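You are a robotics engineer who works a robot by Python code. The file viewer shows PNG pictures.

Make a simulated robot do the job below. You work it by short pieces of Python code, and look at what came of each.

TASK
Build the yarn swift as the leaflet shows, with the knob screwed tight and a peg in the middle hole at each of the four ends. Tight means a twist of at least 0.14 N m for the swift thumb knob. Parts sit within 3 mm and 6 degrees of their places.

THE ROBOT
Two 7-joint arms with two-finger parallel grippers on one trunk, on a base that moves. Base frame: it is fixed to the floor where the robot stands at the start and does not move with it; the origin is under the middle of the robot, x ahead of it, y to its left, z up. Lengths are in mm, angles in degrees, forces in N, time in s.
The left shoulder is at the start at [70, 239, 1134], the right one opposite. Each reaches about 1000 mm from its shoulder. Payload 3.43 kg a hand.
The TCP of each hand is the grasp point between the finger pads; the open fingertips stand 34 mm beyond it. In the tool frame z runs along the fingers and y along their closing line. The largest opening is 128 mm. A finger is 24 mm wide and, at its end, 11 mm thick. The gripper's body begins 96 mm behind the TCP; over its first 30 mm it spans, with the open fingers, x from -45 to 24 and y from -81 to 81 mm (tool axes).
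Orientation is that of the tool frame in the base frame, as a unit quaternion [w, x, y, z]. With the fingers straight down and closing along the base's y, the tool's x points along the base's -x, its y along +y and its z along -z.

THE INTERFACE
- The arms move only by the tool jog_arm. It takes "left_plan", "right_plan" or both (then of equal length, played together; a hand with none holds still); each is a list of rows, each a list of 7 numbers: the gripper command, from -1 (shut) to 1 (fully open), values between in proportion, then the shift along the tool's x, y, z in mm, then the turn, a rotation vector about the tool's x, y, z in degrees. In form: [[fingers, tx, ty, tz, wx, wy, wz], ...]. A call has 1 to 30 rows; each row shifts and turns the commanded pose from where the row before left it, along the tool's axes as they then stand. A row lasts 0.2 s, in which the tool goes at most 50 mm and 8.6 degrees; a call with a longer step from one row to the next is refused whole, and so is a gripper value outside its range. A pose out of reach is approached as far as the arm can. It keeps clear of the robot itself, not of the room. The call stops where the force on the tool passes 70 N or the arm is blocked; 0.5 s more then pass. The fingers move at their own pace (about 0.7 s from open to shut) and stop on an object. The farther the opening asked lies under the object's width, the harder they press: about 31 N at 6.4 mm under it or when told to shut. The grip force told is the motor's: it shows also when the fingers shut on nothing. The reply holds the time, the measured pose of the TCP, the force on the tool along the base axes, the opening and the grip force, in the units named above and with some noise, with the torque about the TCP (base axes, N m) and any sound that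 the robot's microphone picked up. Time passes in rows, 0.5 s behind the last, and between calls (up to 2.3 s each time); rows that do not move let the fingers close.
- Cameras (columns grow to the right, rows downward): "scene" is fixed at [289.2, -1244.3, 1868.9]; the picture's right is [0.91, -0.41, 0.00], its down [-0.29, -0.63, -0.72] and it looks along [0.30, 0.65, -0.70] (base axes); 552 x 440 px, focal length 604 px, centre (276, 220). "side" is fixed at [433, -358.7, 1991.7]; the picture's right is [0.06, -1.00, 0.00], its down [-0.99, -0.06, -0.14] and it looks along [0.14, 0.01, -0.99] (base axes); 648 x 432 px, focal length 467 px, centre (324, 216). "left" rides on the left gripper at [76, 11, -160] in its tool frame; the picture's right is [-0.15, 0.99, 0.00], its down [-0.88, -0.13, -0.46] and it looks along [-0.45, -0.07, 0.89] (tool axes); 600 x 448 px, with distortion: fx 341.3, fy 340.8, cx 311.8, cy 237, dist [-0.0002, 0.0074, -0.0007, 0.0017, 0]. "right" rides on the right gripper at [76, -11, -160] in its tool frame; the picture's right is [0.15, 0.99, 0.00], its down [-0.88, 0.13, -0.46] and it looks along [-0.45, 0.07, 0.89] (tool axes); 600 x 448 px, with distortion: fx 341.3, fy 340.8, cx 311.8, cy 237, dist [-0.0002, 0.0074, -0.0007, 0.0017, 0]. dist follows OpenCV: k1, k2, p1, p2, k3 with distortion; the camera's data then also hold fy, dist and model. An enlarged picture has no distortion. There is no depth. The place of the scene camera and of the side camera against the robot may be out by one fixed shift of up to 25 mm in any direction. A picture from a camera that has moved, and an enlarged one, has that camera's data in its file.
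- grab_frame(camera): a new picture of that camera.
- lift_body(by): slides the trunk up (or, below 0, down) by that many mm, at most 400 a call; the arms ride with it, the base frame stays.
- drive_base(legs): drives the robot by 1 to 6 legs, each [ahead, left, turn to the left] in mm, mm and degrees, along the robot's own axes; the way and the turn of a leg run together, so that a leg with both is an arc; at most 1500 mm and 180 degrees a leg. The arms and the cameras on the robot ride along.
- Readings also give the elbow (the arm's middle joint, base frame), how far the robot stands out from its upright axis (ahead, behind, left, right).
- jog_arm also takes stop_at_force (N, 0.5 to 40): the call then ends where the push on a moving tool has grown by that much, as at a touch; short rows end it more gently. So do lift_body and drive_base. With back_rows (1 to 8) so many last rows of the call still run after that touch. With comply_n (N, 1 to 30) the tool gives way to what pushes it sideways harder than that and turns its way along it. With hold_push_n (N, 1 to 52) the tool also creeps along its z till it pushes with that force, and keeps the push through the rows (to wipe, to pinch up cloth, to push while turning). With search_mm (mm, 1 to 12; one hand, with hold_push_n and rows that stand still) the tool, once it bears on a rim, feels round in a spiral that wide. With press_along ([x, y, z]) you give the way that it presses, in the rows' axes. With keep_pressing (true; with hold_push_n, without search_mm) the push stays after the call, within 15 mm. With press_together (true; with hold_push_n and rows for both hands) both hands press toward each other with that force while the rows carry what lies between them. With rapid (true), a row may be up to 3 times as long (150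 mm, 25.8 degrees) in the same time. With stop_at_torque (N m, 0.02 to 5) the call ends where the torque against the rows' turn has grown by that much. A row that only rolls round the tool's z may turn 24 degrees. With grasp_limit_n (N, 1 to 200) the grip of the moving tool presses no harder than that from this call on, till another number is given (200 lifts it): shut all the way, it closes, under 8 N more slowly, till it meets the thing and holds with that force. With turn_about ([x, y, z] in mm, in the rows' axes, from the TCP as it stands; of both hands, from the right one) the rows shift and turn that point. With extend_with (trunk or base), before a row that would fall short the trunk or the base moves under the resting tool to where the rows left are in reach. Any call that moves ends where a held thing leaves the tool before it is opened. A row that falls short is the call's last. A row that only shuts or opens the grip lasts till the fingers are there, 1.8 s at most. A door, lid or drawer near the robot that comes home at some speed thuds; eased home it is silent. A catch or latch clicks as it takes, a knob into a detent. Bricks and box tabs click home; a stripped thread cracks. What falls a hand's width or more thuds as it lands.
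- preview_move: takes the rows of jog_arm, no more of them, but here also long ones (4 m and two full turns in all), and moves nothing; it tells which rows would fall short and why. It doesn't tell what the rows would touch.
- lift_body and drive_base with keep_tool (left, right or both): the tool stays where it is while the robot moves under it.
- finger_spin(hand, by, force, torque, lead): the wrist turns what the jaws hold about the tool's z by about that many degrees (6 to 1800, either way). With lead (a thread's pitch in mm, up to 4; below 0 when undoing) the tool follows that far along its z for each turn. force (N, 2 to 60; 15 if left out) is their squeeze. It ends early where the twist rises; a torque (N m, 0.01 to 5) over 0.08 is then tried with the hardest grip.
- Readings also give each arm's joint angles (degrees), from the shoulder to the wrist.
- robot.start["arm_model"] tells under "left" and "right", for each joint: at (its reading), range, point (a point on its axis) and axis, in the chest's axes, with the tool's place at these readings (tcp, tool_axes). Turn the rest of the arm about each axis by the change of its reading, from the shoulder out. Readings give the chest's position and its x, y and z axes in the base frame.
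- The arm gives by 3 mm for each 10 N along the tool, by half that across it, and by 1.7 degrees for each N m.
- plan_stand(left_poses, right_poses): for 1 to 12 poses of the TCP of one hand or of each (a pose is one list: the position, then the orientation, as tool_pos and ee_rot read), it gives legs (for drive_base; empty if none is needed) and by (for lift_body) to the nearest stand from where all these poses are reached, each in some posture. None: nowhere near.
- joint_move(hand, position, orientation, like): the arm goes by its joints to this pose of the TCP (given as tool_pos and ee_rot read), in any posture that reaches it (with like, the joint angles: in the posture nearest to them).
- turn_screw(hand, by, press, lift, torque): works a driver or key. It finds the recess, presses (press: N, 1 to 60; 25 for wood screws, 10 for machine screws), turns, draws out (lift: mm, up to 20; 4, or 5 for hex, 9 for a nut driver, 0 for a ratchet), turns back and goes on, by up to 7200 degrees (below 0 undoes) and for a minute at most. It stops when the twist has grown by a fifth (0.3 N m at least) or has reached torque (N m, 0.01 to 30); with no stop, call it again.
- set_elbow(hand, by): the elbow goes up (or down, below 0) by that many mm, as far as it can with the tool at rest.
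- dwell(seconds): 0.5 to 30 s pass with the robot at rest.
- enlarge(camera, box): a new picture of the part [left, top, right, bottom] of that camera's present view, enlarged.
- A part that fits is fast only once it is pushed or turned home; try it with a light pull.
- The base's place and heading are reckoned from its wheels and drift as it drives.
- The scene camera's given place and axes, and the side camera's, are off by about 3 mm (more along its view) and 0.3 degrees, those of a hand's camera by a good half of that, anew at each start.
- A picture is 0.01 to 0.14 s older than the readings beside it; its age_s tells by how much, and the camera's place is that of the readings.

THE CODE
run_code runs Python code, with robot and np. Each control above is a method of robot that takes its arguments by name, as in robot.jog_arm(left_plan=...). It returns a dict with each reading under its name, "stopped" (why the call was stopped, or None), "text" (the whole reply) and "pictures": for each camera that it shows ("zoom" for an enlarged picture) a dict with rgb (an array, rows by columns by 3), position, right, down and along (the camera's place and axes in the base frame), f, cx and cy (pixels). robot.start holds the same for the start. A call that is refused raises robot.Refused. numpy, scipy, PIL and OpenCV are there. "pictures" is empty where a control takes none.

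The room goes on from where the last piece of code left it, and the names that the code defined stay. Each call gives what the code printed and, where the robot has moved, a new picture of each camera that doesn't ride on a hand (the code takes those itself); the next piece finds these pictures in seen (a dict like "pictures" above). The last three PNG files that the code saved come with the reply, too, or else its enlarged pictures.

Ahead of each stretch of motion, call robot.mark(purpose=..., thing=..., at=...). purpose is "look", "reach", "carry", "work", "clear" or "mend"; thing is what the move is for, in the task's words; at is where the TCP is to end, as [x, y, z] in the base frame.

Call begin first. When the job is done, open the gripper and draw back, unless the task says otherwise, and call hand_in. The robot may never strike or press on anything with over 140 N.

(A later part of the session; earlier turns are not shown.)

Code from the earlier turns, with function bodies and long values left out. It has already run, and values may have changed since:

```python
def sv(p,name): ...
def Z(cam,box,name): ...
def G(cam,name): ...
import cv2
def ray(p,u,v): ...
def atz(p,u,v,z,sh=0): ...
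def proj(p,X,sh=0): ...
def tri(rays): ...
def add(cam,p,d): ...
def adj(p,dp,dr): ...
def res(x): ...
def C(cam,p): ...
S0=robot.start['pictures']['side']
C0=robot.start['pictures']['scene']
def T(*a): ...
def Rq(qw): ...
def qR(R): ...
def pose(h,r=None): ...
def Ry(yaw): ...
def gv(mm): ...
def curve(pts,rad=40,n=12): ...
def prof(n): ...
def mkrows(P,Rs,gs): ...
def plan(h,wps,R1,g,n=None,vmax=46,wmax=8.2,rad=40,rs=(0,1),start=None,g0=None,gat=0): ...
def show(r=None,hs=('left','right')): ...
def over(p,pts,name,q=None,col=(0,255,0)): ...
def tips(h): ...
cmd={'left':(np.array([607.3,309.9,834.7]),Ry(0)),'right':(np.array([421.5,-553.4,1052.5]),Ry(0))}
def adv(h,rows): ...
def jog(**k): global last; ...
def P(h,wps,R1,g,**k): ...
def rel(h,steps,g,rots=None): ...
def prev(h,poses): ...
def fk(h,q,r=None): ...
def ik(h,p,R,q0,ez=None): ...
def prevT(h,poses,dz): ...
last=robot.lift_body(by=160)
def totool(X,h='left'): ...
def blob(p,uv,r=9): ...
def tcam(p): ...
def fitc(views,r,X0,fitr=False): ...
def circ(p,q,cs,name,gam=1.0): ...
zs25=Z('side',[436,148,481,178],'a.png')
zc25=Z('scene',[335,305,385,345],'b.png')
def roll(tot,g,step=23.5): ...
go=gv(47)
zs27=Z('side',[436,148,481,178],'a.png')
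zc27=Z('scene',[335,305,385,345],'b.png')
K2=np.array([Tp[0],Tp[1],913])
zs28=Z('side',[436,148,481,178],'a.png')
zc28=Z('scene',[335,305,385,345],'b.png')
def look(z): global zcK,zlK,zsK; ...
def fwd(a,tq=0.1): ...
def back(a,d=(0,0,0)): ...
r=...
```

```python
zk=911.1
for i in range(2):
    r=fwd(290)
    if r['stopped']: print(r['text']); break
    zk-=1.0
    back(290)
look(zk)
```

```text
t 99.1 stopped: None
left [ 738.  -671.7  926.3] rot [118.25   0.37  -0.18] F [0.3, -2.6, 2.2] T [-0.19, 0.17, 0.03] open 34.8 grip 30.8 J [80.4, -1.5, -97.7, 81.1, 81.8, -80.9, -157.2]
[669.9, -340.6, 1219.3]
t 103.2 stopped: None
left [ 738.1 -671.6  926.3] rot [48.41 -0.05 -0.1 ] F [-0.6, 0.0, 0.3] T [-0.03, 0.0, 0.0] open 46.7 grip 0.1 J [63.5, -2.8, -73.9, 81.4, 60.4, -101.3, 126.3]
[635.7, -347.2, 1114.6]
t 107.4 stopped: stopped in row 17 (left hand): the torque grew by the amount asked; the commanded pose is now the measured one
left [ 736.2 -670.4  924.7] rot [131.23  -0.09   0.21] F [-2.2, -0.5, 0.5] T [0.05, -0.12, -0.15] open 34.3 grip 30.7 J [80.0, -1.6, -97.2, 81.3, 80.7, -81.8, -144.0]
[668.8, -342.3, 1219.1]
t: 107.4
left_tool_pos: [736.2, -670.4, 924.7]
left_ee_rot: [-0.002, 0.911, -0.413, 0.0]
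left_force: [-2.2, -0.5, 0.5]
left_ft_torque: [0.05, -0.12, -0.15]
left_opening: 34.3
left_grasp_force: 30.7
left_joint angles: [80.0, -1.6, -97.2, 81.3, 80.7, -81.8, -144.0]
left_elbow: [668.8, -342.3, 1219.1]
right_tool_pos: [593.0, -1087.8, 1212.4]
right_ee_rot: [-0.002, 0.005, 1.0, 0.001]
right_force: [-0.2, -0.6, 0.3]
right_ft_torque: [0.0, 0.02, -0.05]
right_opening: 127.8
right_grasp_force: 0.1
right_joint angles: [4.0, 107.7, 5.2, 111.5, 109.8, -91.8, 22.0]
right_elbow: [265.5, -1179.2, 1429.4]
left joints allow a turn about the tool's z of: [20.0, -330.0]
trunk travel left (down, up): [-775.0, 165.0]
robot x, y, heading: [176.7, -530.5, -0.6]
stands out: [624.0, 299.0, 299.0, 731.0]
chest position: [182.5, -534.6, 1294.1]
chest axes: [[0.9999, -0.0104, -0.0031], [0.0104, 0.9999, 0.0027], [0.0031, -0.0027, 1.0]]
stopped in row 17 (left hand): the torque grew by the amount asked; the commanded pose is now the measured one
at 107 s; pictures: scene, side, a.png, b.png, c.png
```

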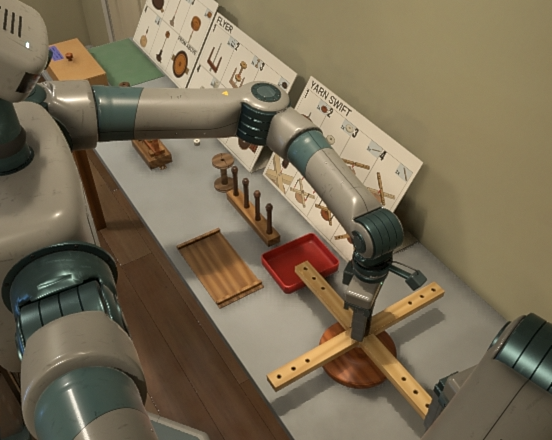

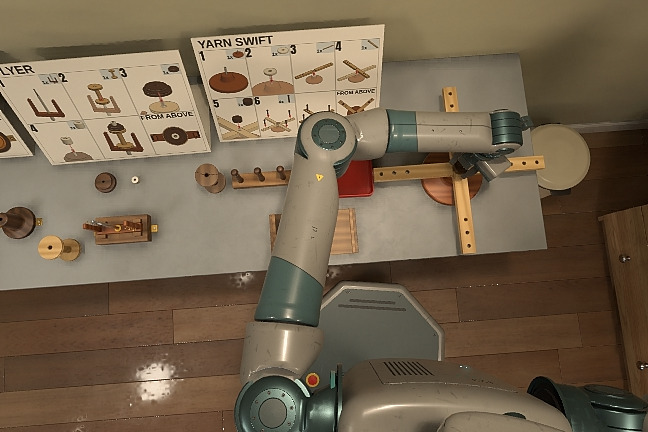

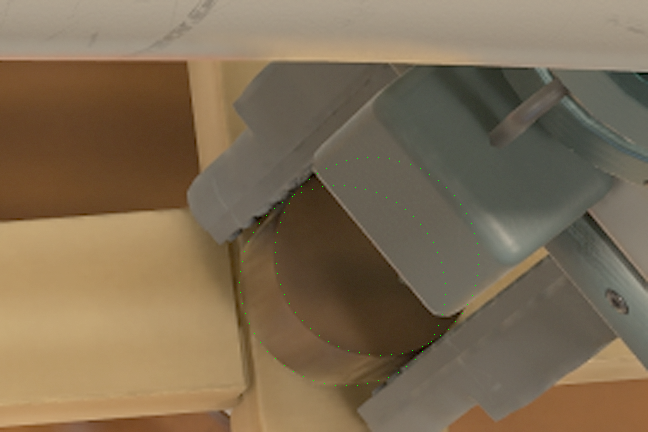

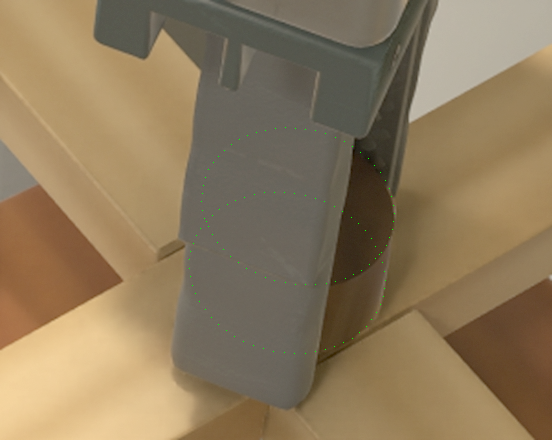

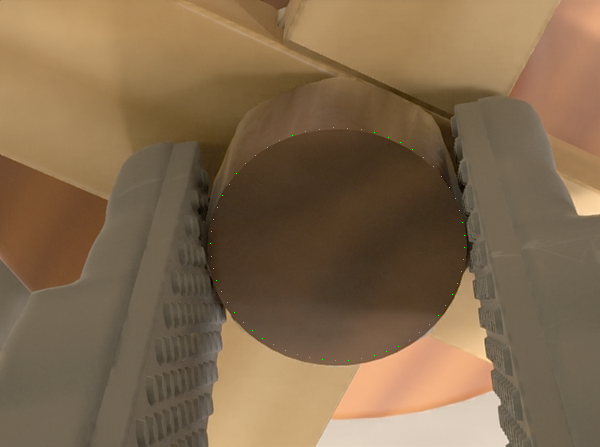

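```python
zb0=Z('side',[400,138,508,210],'a.png')
r=jog(left_plan=[[-1,0,0,0,0,0,0.5]]*2+[[-1,0,0,0,0,0,1.5]]*12,hold_push_n=12,stop_at_torque=0.36); show(hs=['left']); print(r['text'].split('\n')[-2:])
zb1=Z('side',[400,138,508,210],'b.png'); zl=Z('left',[235,160,375,265],'c.png')
```

```text
t 111.4 stopped: stopped in row 14 (left hand): the torque grew by the amount asked; the commanded pose is now the measured one
left [ 736.5 -670.6  924.5] rot [116.66  -0.04  -0.16] F [-2.2, -1.8, -0.2] T [-0.04, -0.01, -0.28] open 34.3 grip 30.5 J [80.0, -1.5, -97.3, 81.3, 81.0, -81.4, -158.6]
['chest axes: [[0.9999, -0.0105, -0.0032], [0.0105, 0.9999, 0.0027], [0.0032, -0.0027, 1.0]]', 'stopped in row 14 (left hand): the torque grew by the amount asked; the commanded pose is now the measured one']
at 111 s; pictures: scene, side, a.png, b.png, c.png
```

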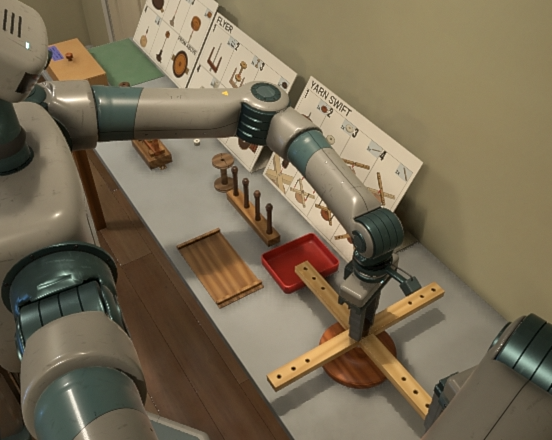

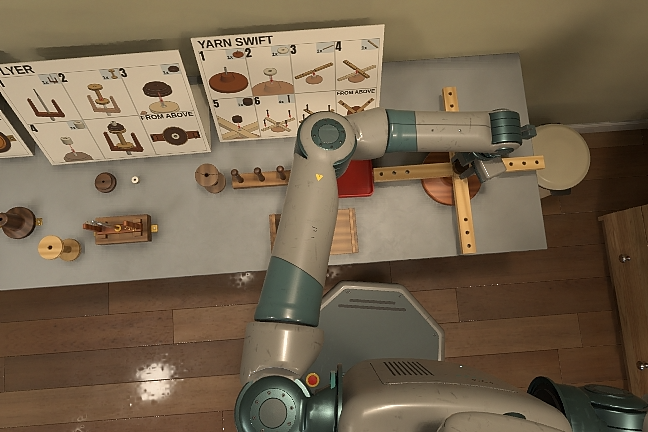

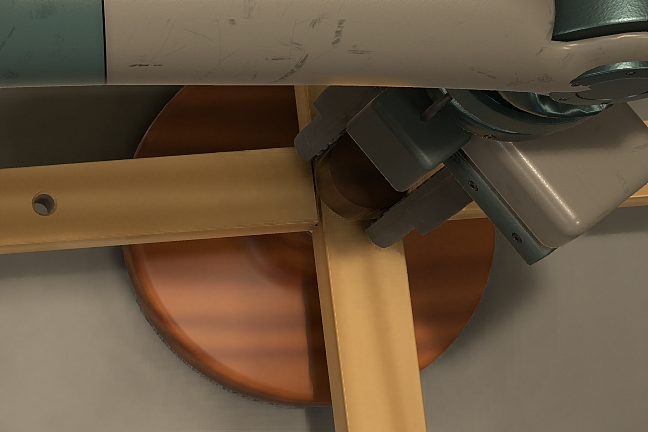

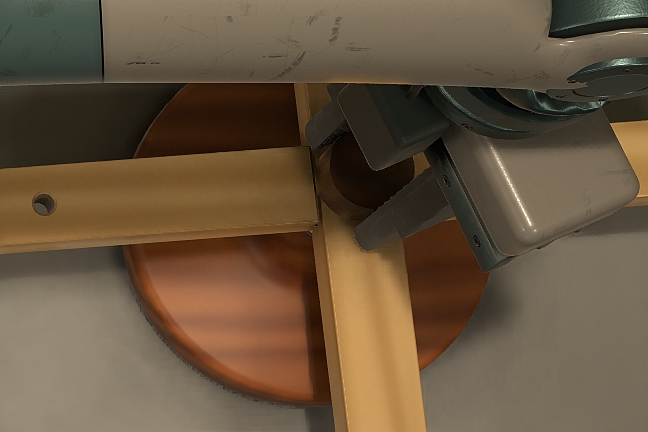

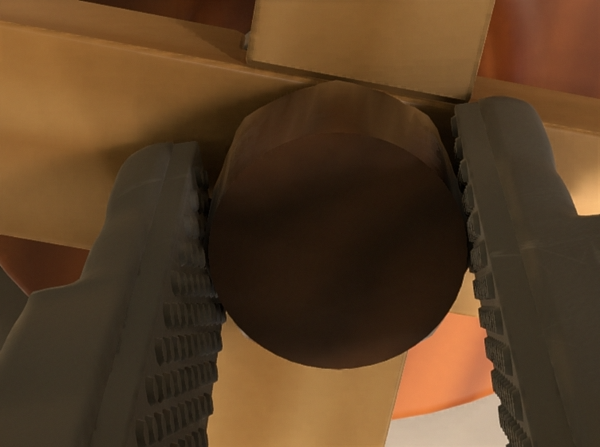

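```python
print(r['text'])
last=robot.dwell(seconds=0.5); print(last['text'])
zl=Z('left',[235,160,375,265],'c.png'); circ(zl,tcam(zl),[],'c.png',.5); circ(zlK,tcam(zl),[],'b.png',.5)
```

```text
t: 111.4
left_tool_pos: [736.5, -670.6, 924.5]
left_ee_rot: [0.001, 0.851, -0.525, 0.001]
left_force: [-2.2, -1.8, -0.2]
left_ft_torque: [-0.04, -0.01, -0.28]
left_opening: 34.3
left_grasp_force: 30.5
left_joint angles: [80.0, -1.5, -97.3, 81.3, 81.0, -81.4, -158.6]
left_elbow: [671.4, -341.0, 1217.2]
right_tool_pos: [593.3, -1087.9, 1212.2]
right_ee_rot: [-0.002, 0.005, 1.0, 0.001]
right_force: [0.3, 0.4, 0.7]
right_ft_torque: [-0.02, -0.03, 0.0]
right_opening: 127.8
right_grasp_force: 0.1
right_joint angles: [3.9, 107.8, 5.3, 111.4, 109.8, -91.8, 22.0]
right_elbow: [265.5, -1179.2, 1429.4]
left joints allow a turn about the tool's z of: [10.0, -350.0]
trunk travel left (down, up): [-775.0, 165.0]
robot x, y, heading: [176.7, -530.6, -0.6]
stands out: [629.0, 299.0, 299.0, 730.0]
chest position: [182.6, -534.7, 1293.9]
chest axes: [[0.9999, -0.0105, -0.0032], [0.0105, 0.9999, 0.0027], [0.0032, -0.0027, 1.0]]
stopped in row 14 (left hand): the torque grew by the amount asked; the commanded pose is now the measured one
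t: 111.9
left_tool_pos: [736.5, -670.6, 924.5]
left_ee_rot: [0.0, 0.852, -0.523, 0.0]
left_force: [-2.8, -1.7, -0.3]
left_mean force: [-1.81, -1.82, 0.08]
left_ft_torque: [-0.02, -0.02, -0.22]
left_opening: 34.3
left_grasp_force: 31.4
left_joint angles: [80.0, -1.5, -97.3, 81.4, 80.9, -81.4, -158.4]
left_elbow: [671.4, -341.0, 1217.2]
right_tool_pos: [592.9, -1087.8, 1212.5]
right_ee_rot: [-0.002, 0.005, 1.0, 0.001]
right_force: [0.7, 0.1, 0.1]
right_mean force: [0.06, 0.05, -0.22]
right_ft_torque: [-0.02, 0.02, 0.0]
right_opening: 127.8
right_grasp_force: 0.0
right_joint angles: [4.0, 107.7, 5.2, 111.5, 109.8, -91.9, 22.0]
right_elbow: [265.5, -1179.2, 1429.4]
trunk travel left (down, up): [-775.0, 165.0]
robot x, y, heading: [176.7, -530.6, -0.6]
stands out: [629.0, 299.0, 299.0, 731.0]
chest position: [182.5, -534.7, 1294.1]
chest axes: [[0.9999, -0.0104, -0.0032], [0.0104, 0.9999, 0.0027], [0.0032, -0.0028, 1.0]]
at 112 s; pictures: scene, side, c.png, b.png
```

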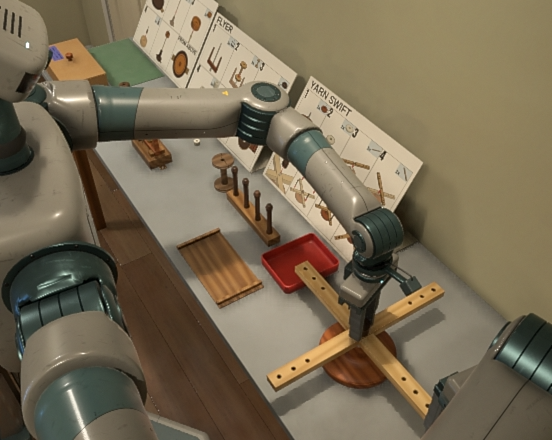

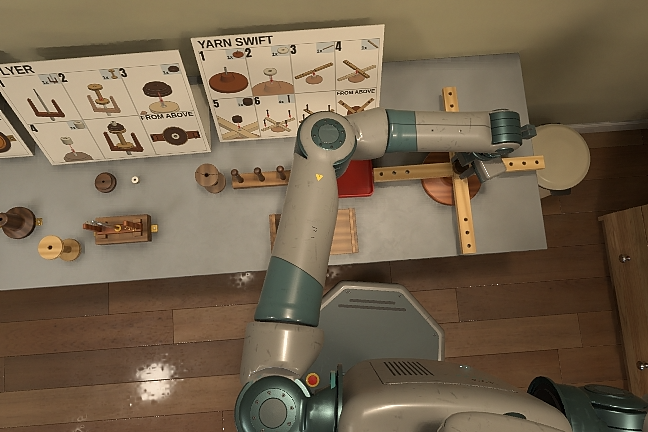

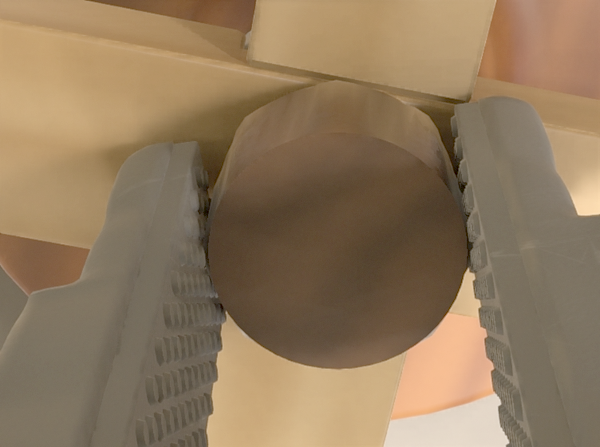

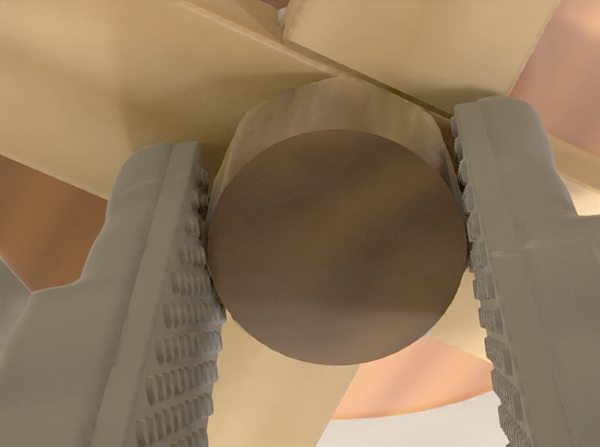

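```python
r=jog(left_plan=[[-1,0,0,0.8,0,0,1.0],[-1,0,0,0.8,0,0,1.0]]); show(hs=['left']); print(r['text'].split('\n')[-1])
```

```text
t 112.7 stopped: None
left [ 736.5 -670.6  924.5] rot [116.15   0.06  -0.1 ] F [-2.6, -1.7, 4.0] T [0.0, 0.02, 0.44] open 34.3 grip 30.8 J [80.0, -1.5, -97.3, 81.2, 80.9, -81.3, -159.2]
chest axes: [[0.9999, -0.0103, -0.0026], [0.0103, 0.9999, 0.0026], [0.0026, -0.0026, 1.0]]
at 113 s; pictures: scene, side
```

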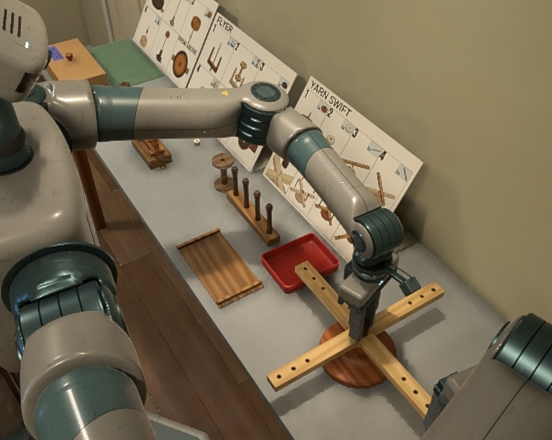

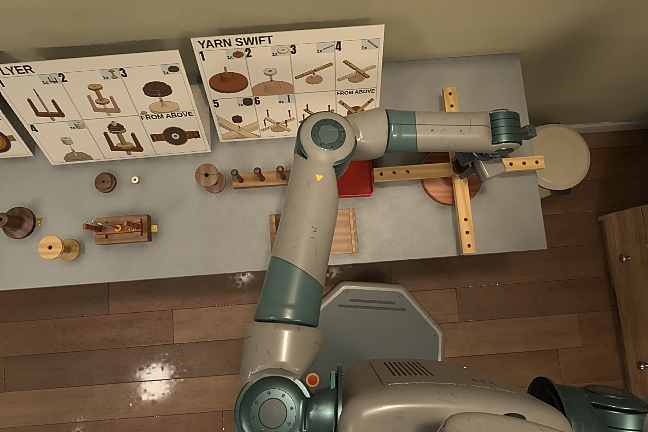

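```python
print([l for l in r['text'].split('\n') if not l.startswith(('left','right','chest','trunk','robot','stands'))])
Y=-172
for nm,h in dict(H2=(758,-830),H1=(896,-650),H3=(578,-693),H4=(715,-512)).items():
    print(nm,prev('left',[((736,-670,1000),-235),((714,-288,1000),Y),((714,-288,924),Y),((714,-288,1060),Y),((h[0],h[1],1060),Y),((h[0],h[1],990),Y)]))
zp=Z('scene',[255,198,290,236],'a.png'); circ(zp,zp,[],'a.png',.6)
```

```text
['t: 112.7']
H2 left hand would fall short: row 5, 6 (row 5: joint 2 at its end (1 is at the shoulder); short by 22.0 mm and 0.0 degrees; no clear posture reaches the last pose from here; it does with the base 100.0 mm ahead and 0.0 to the left; it does with the tool turned by [-9.0, -12.0, 0.0] degrees about the base axes; with extend_with the robot looks for a place from which the rows are in reach)
H1 every row is in reach
H3 every row is in reach
H4 every row is in reach
at 113 s; pictures: scene, side, a.png
```

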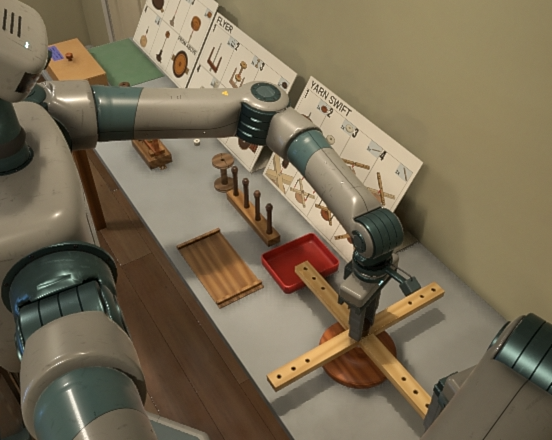

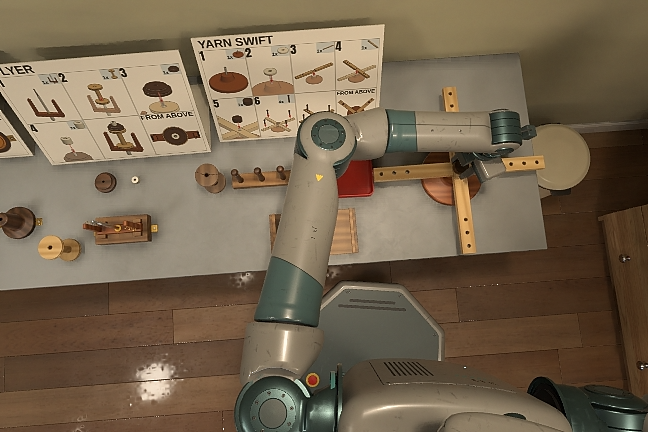

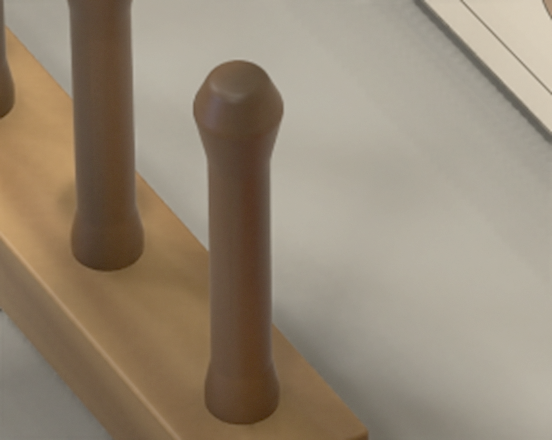

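```python
robot.mark(purpose='clear',thing='swift thumb knob',at=[736.5,-670.6,985])
jog(left_plan=[[go,0,0,0,0,0,0]])
p,R=cmd['left']
rows=P('left',[(p[0],p[1],990),(716,-288.5,990),(716,-288.5,924)],Ry(Y),gv(42),rad=30,g0=go,gat=.3,rs=(.08,.85))
t=robot.preview_move(left_plan=rows)['text']; print(len(rows),t)
if t.startswith('every'):
    robot.mark(purpose='reach',thing='first peg',at=[716,-288.5,924])
    jog(left_plan=rows); show(hs=['left'])
    z30=Z('left',[235,125,395,245],'c.png'); circ(z30,tcam(z30),[((-2.4,0.8,18),9),((-3,0.9,104),7.5)],'c.png',.6)
    zs30=Z('side',[360,75,555,270],'a.png'); zc30=Z('scene',[325,300,395,356],'b.png')
```

```text
15 every row is in reach
t 117.6 stopped: None
left [ 710.6 -292.   924.4] rot [-171.51   -0.01   -0.11] F [0.2, 0.0, 0.6] T [0.0, -0.02, -0.01] open 41.7 grip 0.1 J [78.1, 48.5, -95.7, 114.3, 76.6, -79.9, -103.6]
at 118 s; pictures: scene, side, c.png, a.png, b.png
```

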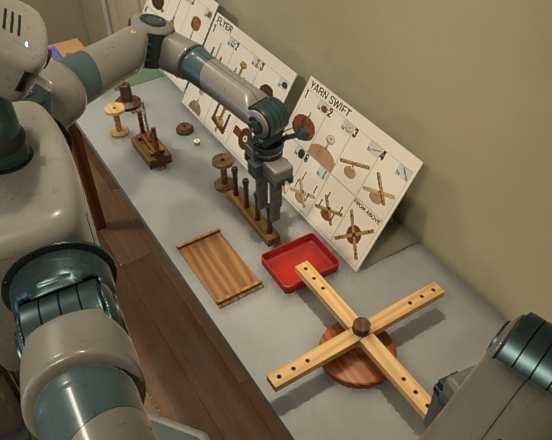

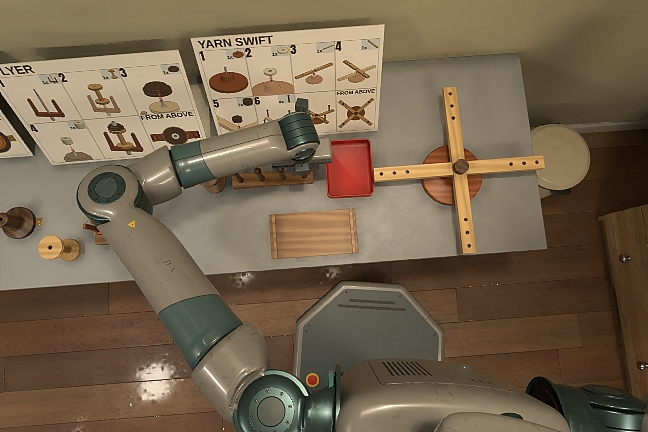

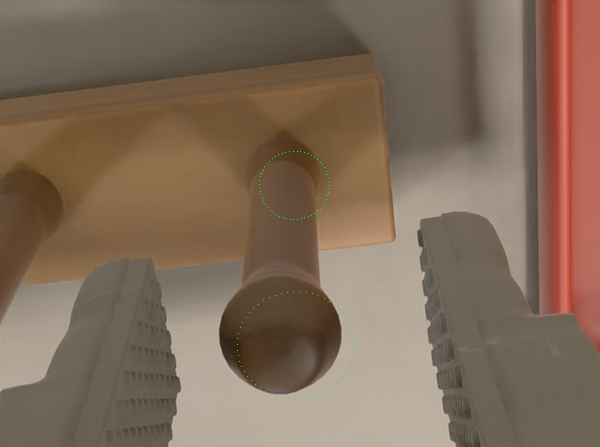

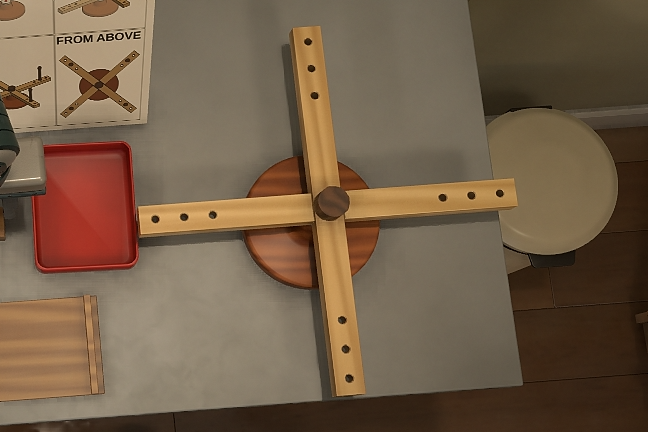

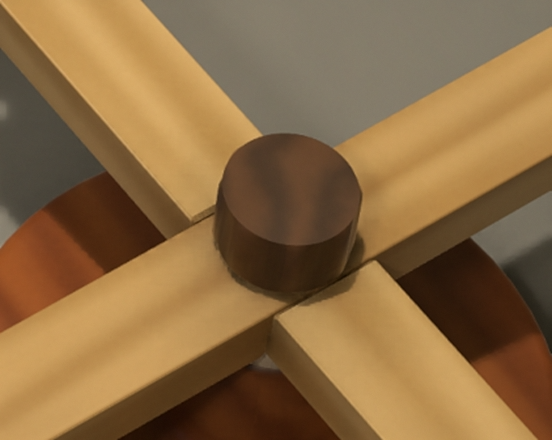

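```python
hd=atz(tcam(z30),280.5,338,18)-[-2.4,.8,0]; cl=atz(tcam(z30),284,174,104)-[-3,.9,0]; print(hd,cl)
jog(left_plan=[[gv(30),float(hd[0]),float(hd[1]),0,0,0,0],[-1,0,0,0,0,0,0]]); show(hs=['left'])
z31=Z('left',[235,125,395,245],'a.png'); circ(z31,tcam(z31),[((-2.4,0.8,18),9),((-3,0.9,104),7.5)],'a.png',.6)
robot.mark(purpose='carry',thing='first peg',at=[758,-830,991])
jog(left_plan=rel('left',[(0,0,4),(0,0,9),(0,0,14),(0,0,10)],-1)); show(hs=['left'])
z32=Z('left',[235,125,395,245],'c.png'); circ(z32,tcam(z32),[((-2.4,0.8,18),9),((-3,0.9,104),7.5)],'c.png',.6)
zc32=Z('scene',[240,185,305,250],'b.png'); circ(zc32,zc32,[],'b.png',.6)
```

```text
[ 1.77 -2.11 18.  ] [  2.85  -1.87 104.  ]
t 118.3 stopped: None
left [ 713.6 -288.9  923.8] rot [-171.51    0.1    -0.24] F [-0.7, -1.3, 1.1] T [-0.18, -0.01, 0.01] open 16.1 grip 30.9 J [78.0, 48.8, -95.6, 113.8, 76.8, -79.7, -104.4]
t 119.6 stopped: None
left [ 714.  -287.9  961.6] rot [-171.51    0.11   -0.01] F [-0.7, 0.3, -1.0] T [-0.02, 0.01, 0.0] open 16.1 grip 30.9 J [81.1, 49.5, -93.8, 115.7, 80.1, -83.0, -103.9]
at 120 s; pictures: scene, side, a.png, c.png, b.png
```

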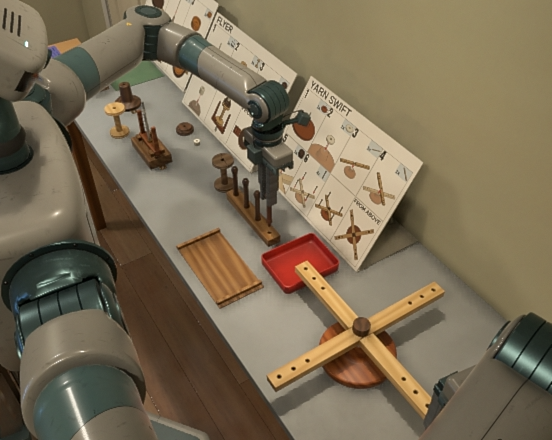

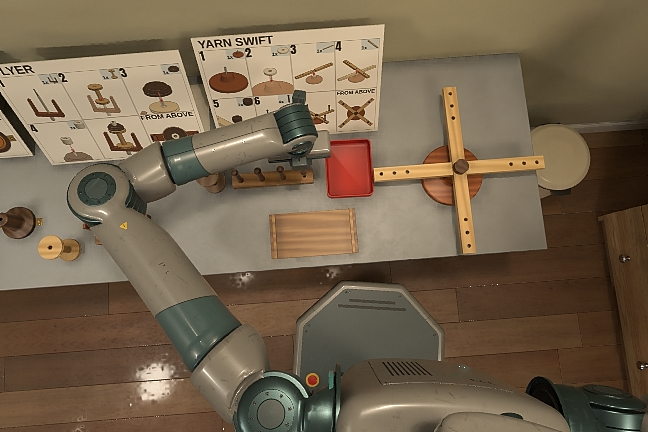

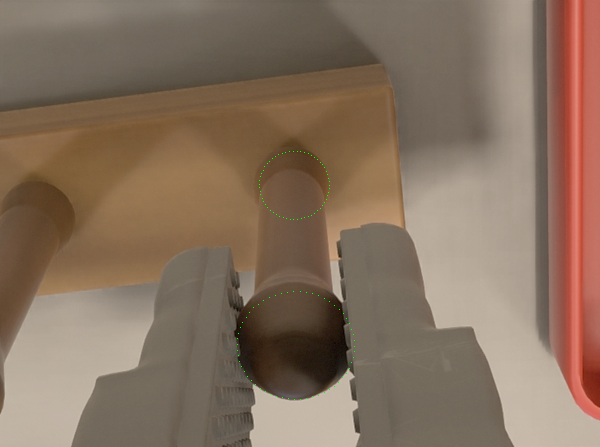

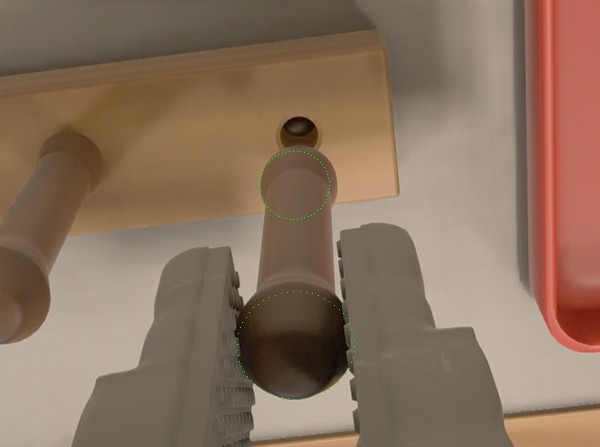

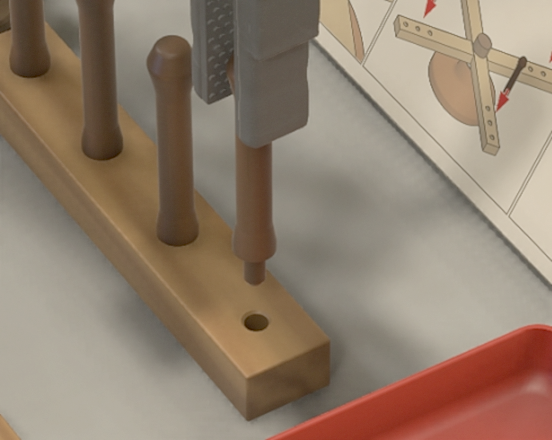

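```python
p,R=cmd['left']
rows=P('left',[(p[0],p[1]-10,1065),(745,-752,1055)],Ry(Y),-1,rad=60)
t=robot.preview_move(left_plan=rows)['text']; print(len(rows),t)
if t.startswith('every'):
    jog(left_plan=rows); show(hs=['left'])
    last=robot.drive_base(legs=[[15,-70,0]]); show(); print(last['robot x, y, heading'])
    for h in cmd: cmd[h]=pose(h)
    z33=Z('left',[235,125,395,245],'c.png'); circ(z33,tcam(z33),[((-2.4,0.8,18),9),((-3,0.9,104),7.5)],'c.png',.6)
    zc33=Z('scene',[375,335,460,403],'b.png'); zs33=Z('side',[490,125,580,185],'a.png')
```

```text
15 every row is in reach
t 123.1 stopped: None
left [ 747.1 -752.1 1055. ] rot [-171.51    0.12    0.11] F [0.9, -0.4, -1.2] T [0.04, 0.04, 0.01] open 16.1 grip 31.7 J [89.6, -12.5, -89.5, 68.4, 89.3, -90.3, -90.1]
t 125.0 stopped: None
left [ 759.2 -823.9 1055.8] rot [-171.62    0.11   -0.01] F [-0.5, 0.1, 0.2] T [0.01, 0.02, -0.01] open 16.1 grip 31.4 J [89.5, -12.5, -89.4, 68.4, 89.3, -90.2, -90.0]
right [  605.2 -1158.   1213.4] rot [-0.8   0.11  0.  ] F [-0.6, 0.9, -0.2] T [0.01, 0.0, 0.02] open 127.8 grip 0.1 J [4.0, 107.7, 5.1, 111.6, 109.7, -91.8, 22.1]
[191.4, -600.6, -0.8]
at 125 s; pictures: scene, side, c.png, b.png, a.png
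```

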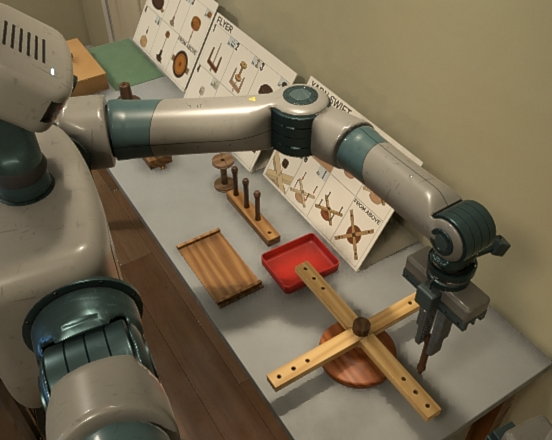

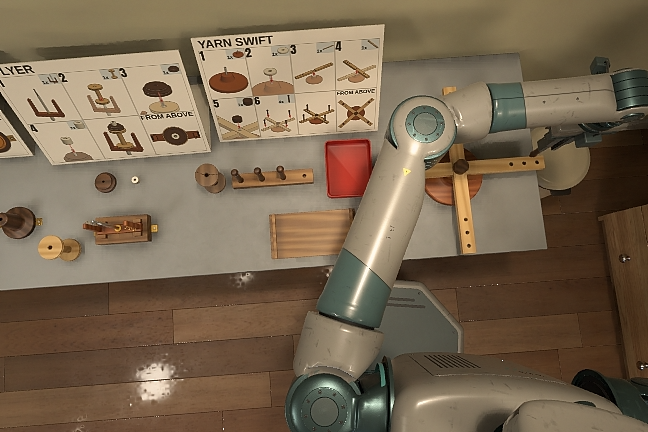

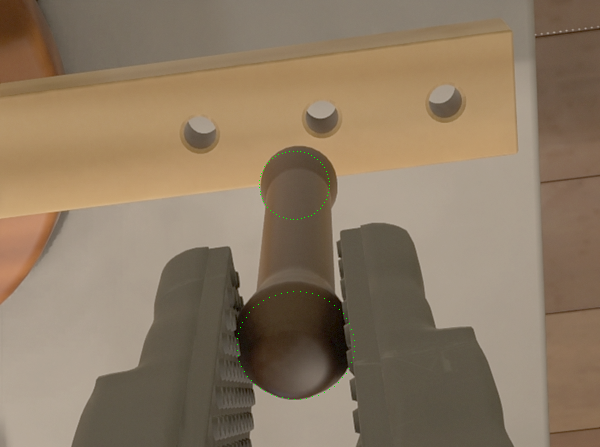

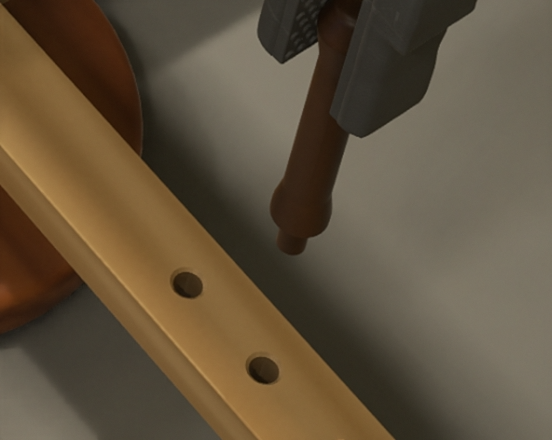

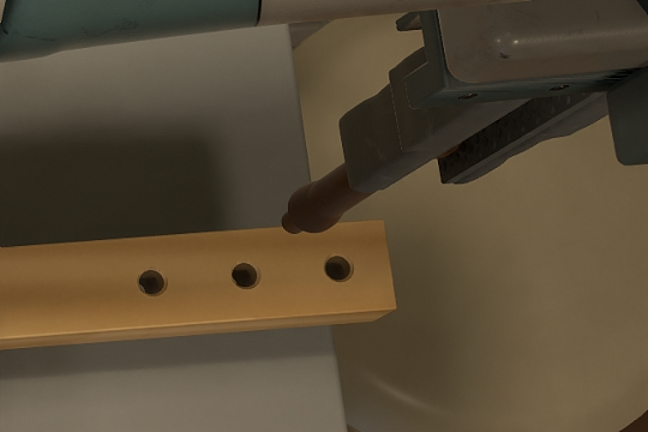

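```python
tp,e=T(('side',zs33,292.5,222.5),('scene',zc33,291.5,241)); print(tp,e)
H2,e=T(('side',zs33,246,275),('scene',zc33,262.5,368.5)); print(H2,e,H2-tp, tp-pose('left')[0])
hd=atz(tcam(z33),296,342,18); cl=atz(tcam(z33),298.5,182,101); print(hd,cl)
tn=cl+(cl-hd)*(18/83); ho=atz(tcam(z33),322,119,119+tp[2]-H2[2]); print(tn,ho,pose('left')[1].apply(ho-tn))
print(np.linalg.norm(atz(tcam(z33),200,134,ho[2])-atz(tcam(z33),446,103,ho[2])))
```

```text
[ 761.99 -822.21  940.96] [0.27, 0.27]
[ 758.28 -829.32  888.  ] [0.16, 0.16] [ -3.71  -7.11 -52.96] [   2.79    1.69 -114.84]
[-1.63  0.94 18.  ] [ -1.44   1.95 101.  ]
[ -1.39   2.16 119.  ] [ -6.58   7.96 171.96] [ -4.39  -6.49 -52.95]
64.95298839149021
at 125 s; pictures: none, as the robot has not moved
```

```python
def down_to(d,n=5):
    p,R=cmd['left']; d=np.array(d,float); tg=p+d
    return jog(left_plan=P('left',[tg+[0,0,abs(d[2])*.4],tg],R,-1,n=n,rad=15))
down_to((-3.8,-7.0,-49.5)); show(hs=['left'])
def zoomat(cam,X,w,name,gam=.6,circs=()):
    p0=S0 if cam=='side' else C0; u,v=proj(C(cam,p0),X); H,W_=p0['rgb'].shape[:2]; h=w*H/W_
    z=Z(cam,[int(u-w/2),int(v-h/2),int(u-w/2)+w,int(v-h/2)+int(round(h))],name); circ(z,C(cam,z),circs,name,gam); return z
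zs=zoomat('side',H2+[0,0,8],45,'a.png',circs=[(H2+[0,0,3.5],4),(H2+[0,0,22],8)]); zc=zoomat('scene',H2+[0,0,8],50,'b.png',circs=[(H2+[0,0,3.5],4),(H2+[0,0,22],8)])
zl=Z('left',[270,135,360,202],'c.png'); circ(zl,zl,[],'c.png',.6)
```

```text
t 126.4 stopped: None
left [ 756.1 -832.4 1004.6] rot [-171.62    0.12    0.11] F [1.2, 0.6, -0.7] T [0.0, 0.0, -0.01] open 16.1 grip 31.3 J [85.3, -13.6, -91.8, 67.1, 86.0, -87.4, -90.1]
at 126 s; pictures: scene, side, a.png, b.png, c.png
```

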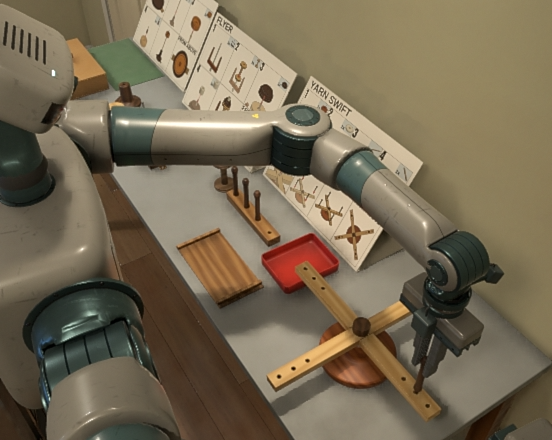

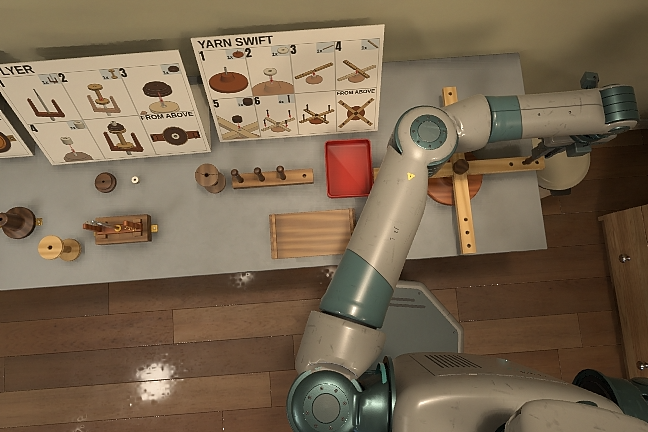

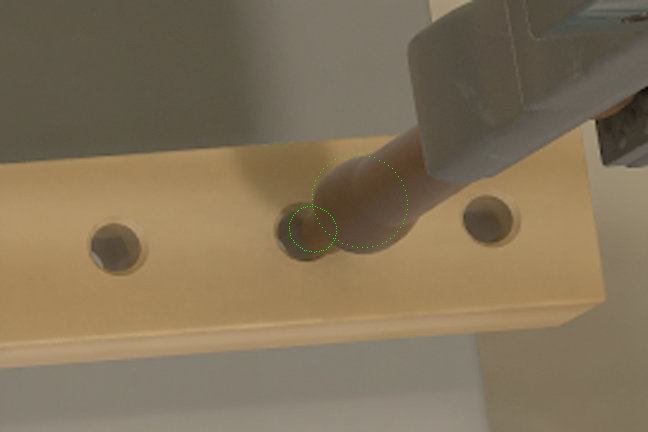

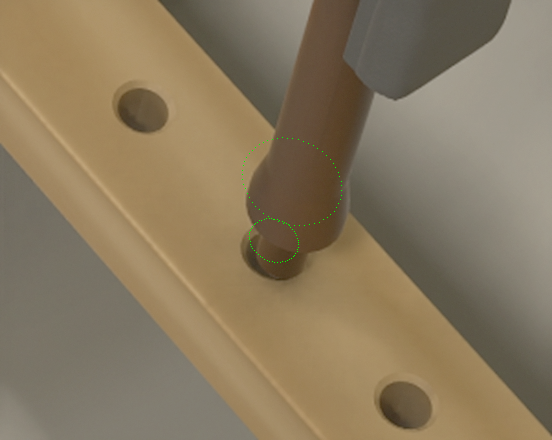

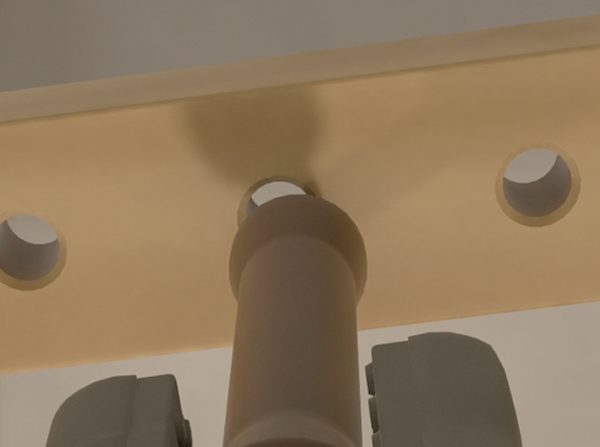

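```python
tp,e=T(('side',zs,324,233),('scene',zc,281,256)); ho,e2=T(('side',zs,305.5,233),('scene',zc,273,254)); print(tp,e,ho,e2,ho-tp)
a=atz(tcam(zl),280,217,117); b=atz(tcam(zl),298,262,98); dh=pose('left')[1].apply(a-b); print(a,b,dh)
d=((ho-tp)+dh)/2; print(d)
```

```text
[ 758.12 -831.66  890.45] [0.15, 0.15] [ 758.6  -829.65  887.66] [0.01, 0.01] [ 0.48  2.01 -2.8 ]
[ -0.54   0.05 117.  ] [-0.87  2.11 98.  ] [ -0.01   2.13 -19.  ]
[  0.23   2.07 -10.9 ]
at 126 s; pictures: none, as the robot has not moved
```

```python
r=jog(left_plan=rel('left',[(0.2,2.0,-0.5)]+[(0,0,-2)]*2+[(0,0,-3)]*4+[(0,0,-1.5)]*3,-1),stop_at_force=4); show(hs=['left']); print(r['text'].split('\n')[-2:])
zs=zoomat('side',H2+[0,0,8],45,'a.png',circs=[(H2,6.5),(H2+[0,0,3.5],8)]); zc=zoomat('scene',H2+[0,0,8],50,'b.png',circs=[(H2,6.5),(H2+[0,0,3.5],8)])
zl=Z('left',[270,135,360,202],'c.png'); circ(zl,zl,[],'c.png',.6)
```

```text
t 129.0 stopped: None
left [ 756.  -830.2  986. ] rot [-171.62    0.01    0.11] F [-0.3, 0.1, 0.2] T [-0.01, -0.04, 0.01] open 16.1 grip 31.4 J [83.7, -13.5, -92.7, 66.7, 84.7, -86.4, -90.4]
['chest position: [196.5, -604.3, 1294.8]', 'chest axes: [[0.9999, -0.0139, -0.0034], [0.0139, 0.9999, 0.0029], [0.0033, -0.0029, 1.0]]']
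at 129 s; pictures: scene, side, a.png, b.png, c.png
```

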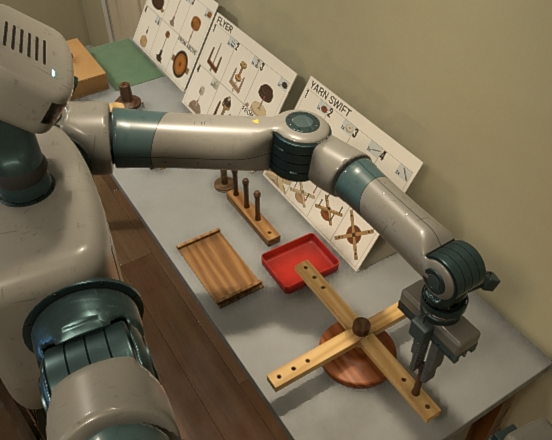

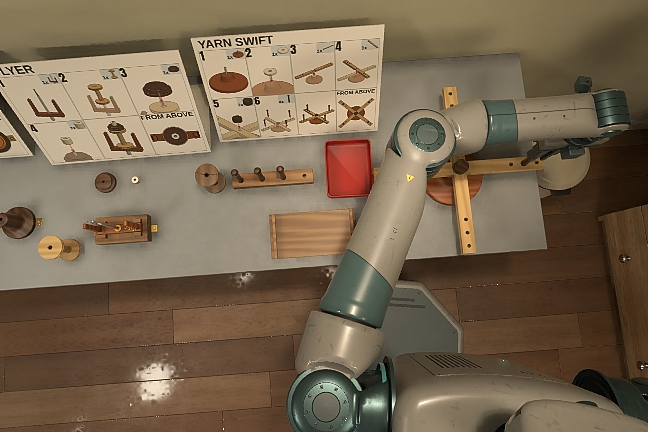

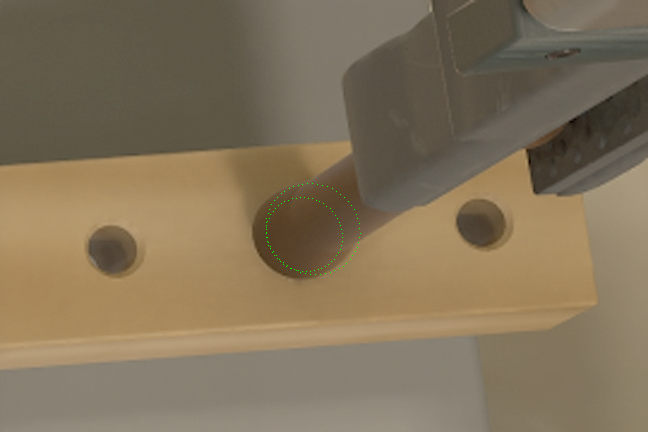

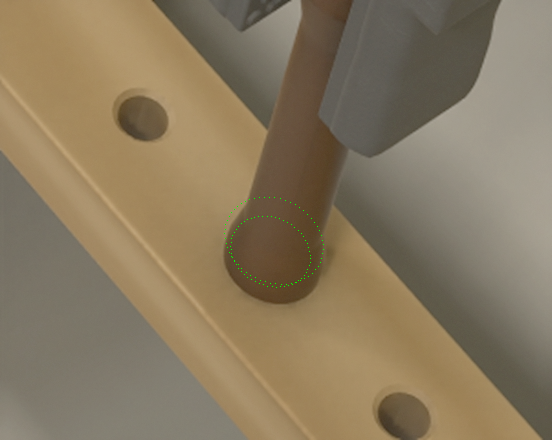

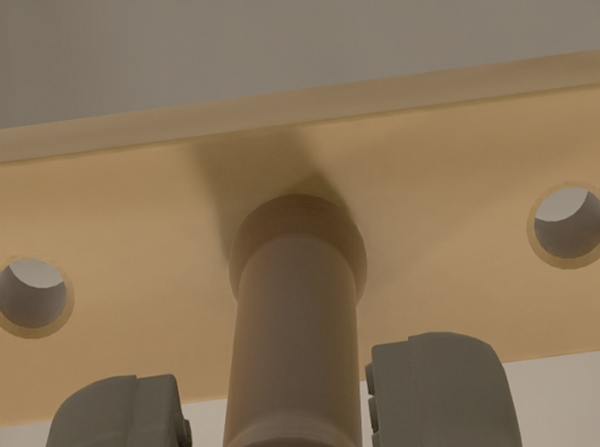

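```python
robot.mark(purpose='work',thing='first peg',at=[756,-830,983])
r=jog(left_plan=rel('left',[(0,0,-1)]*4,-1),stop_at_force=4.5); show(hs=['left']); print(r['text'].split('\n')[-1:])
zs=zoomat('side',H2+[0,0,8],45,'a.png',circs=[(H2,6.5),(H2+[0,0,3.5],8)]); zc=zoomat('scene',H2+[0,0,8],50,'b.png',circs=[(H2,6.5),(H2+[0,0,3.5],8)])
zl=Z('left',[270,135,360,202],'c.png'); circ(zl,zl,[],'c.png',.6)
```

```text
t 130.1 stopped: None
left [ 756.5 -830.   981.1] rot [-171.62    0.01    0.11] F [0.4, 2.5, 2.5] T [0.1, -0.01, -0.01] open 16.1 grip 30.8 J [83.3, -13.6, -92.9, 66.5, 84.4, -86.2, -90.5]
['chest axes: [[0.9999, -0.0139, -0.0033], [0.014, 0.9999, 0.0028], [0.0033, -0.0029, 1.0]]']
at 130 s; pictures: scene, side, a.png, b.png, c.png
```

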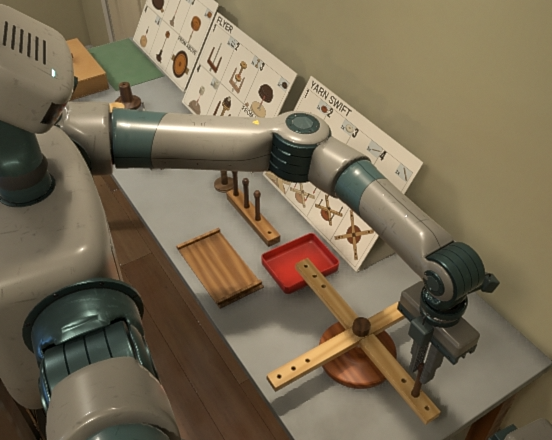

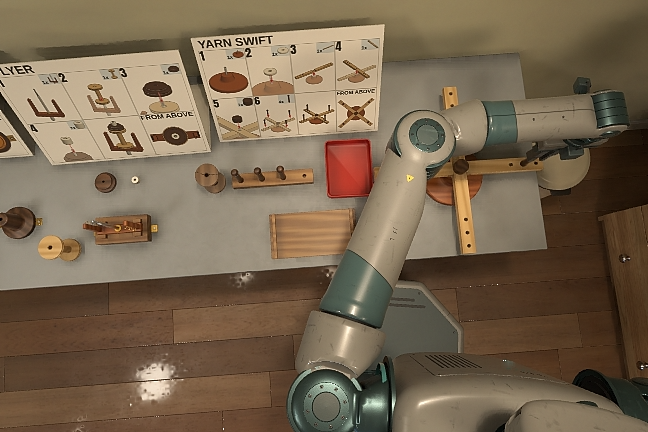

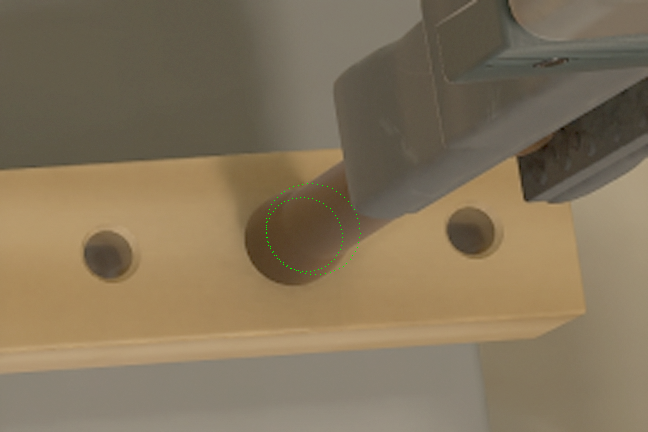

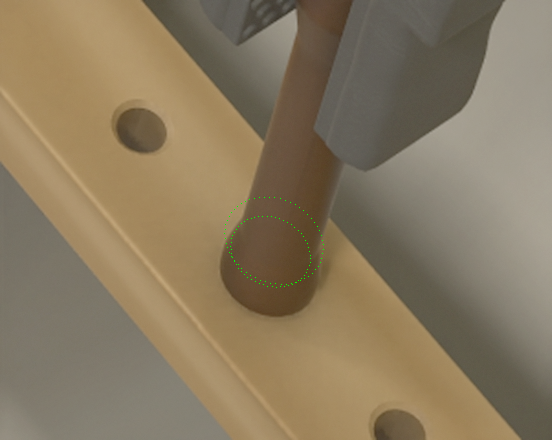

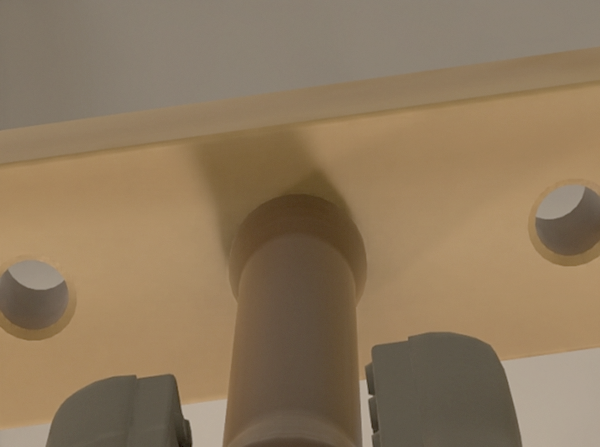

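```python
a,e=T(('side',zs,110,255),('scene',zc,140,127)); b,e2=T(('side',zs,474,231.5),('scene',zc,398,428)); print(a,b,(a+b)/2,e,e2,(a+b)/2-pose('left')[0])
for zt in (98,100,102,104): print(zt,np.linalg.norm(atz(tcam(zl),35,297,zt-1.3)-atz(tcam(zl),571,222,zt+1.3)))
# peg profile from the free-hanging views
q=C('scene',zc33); tp33=np.array([761.99,-822.21,940.96])
im=np.asarray(zc33['rgb']); 
def crop(p,box,k):
    x0,y0,x1,y1=box; q=dict(p); q['rgb']=cv2.resize(np.asarray(p['rgb'])[y0:y1,x0:x1].astype(np.uint8),None,fx=k,fy=k,interpolation=cv2.INTER_CUBIC); q['f']=p['f']*k; q['cx']=(p['cx']-x0+.5)*k-.5; q['cy']=(p['cy']-y0+.5)*k-.5; return q
c=crop(zc33,(240,160,360,270),5); circ(c,C('scene',c),[(tp33,4),(tp33+[0,0,14],8)],'a.png',.5)
c=crop(zc,(190,200,350,340),4); circ(c,C('scene',c),[((a+b)/2,8)],'b.png',.5)
zz=Z('scene',[280,250,455,430],'c.png')
```

```text
[ 754.14 -798.22  882.65] [ 762.61 -861.65  880.51] [ 758.38 -829.93  881.58] [0.03, 0.03] [0.01, 0.01] [  1.88   0.07 -99.52]
98 63.01539352618981
100 63.50364174271401
102 63.99189682051439
104 64.48015860372661
at 130 s; pictures: a.png, b.png, c.png
```

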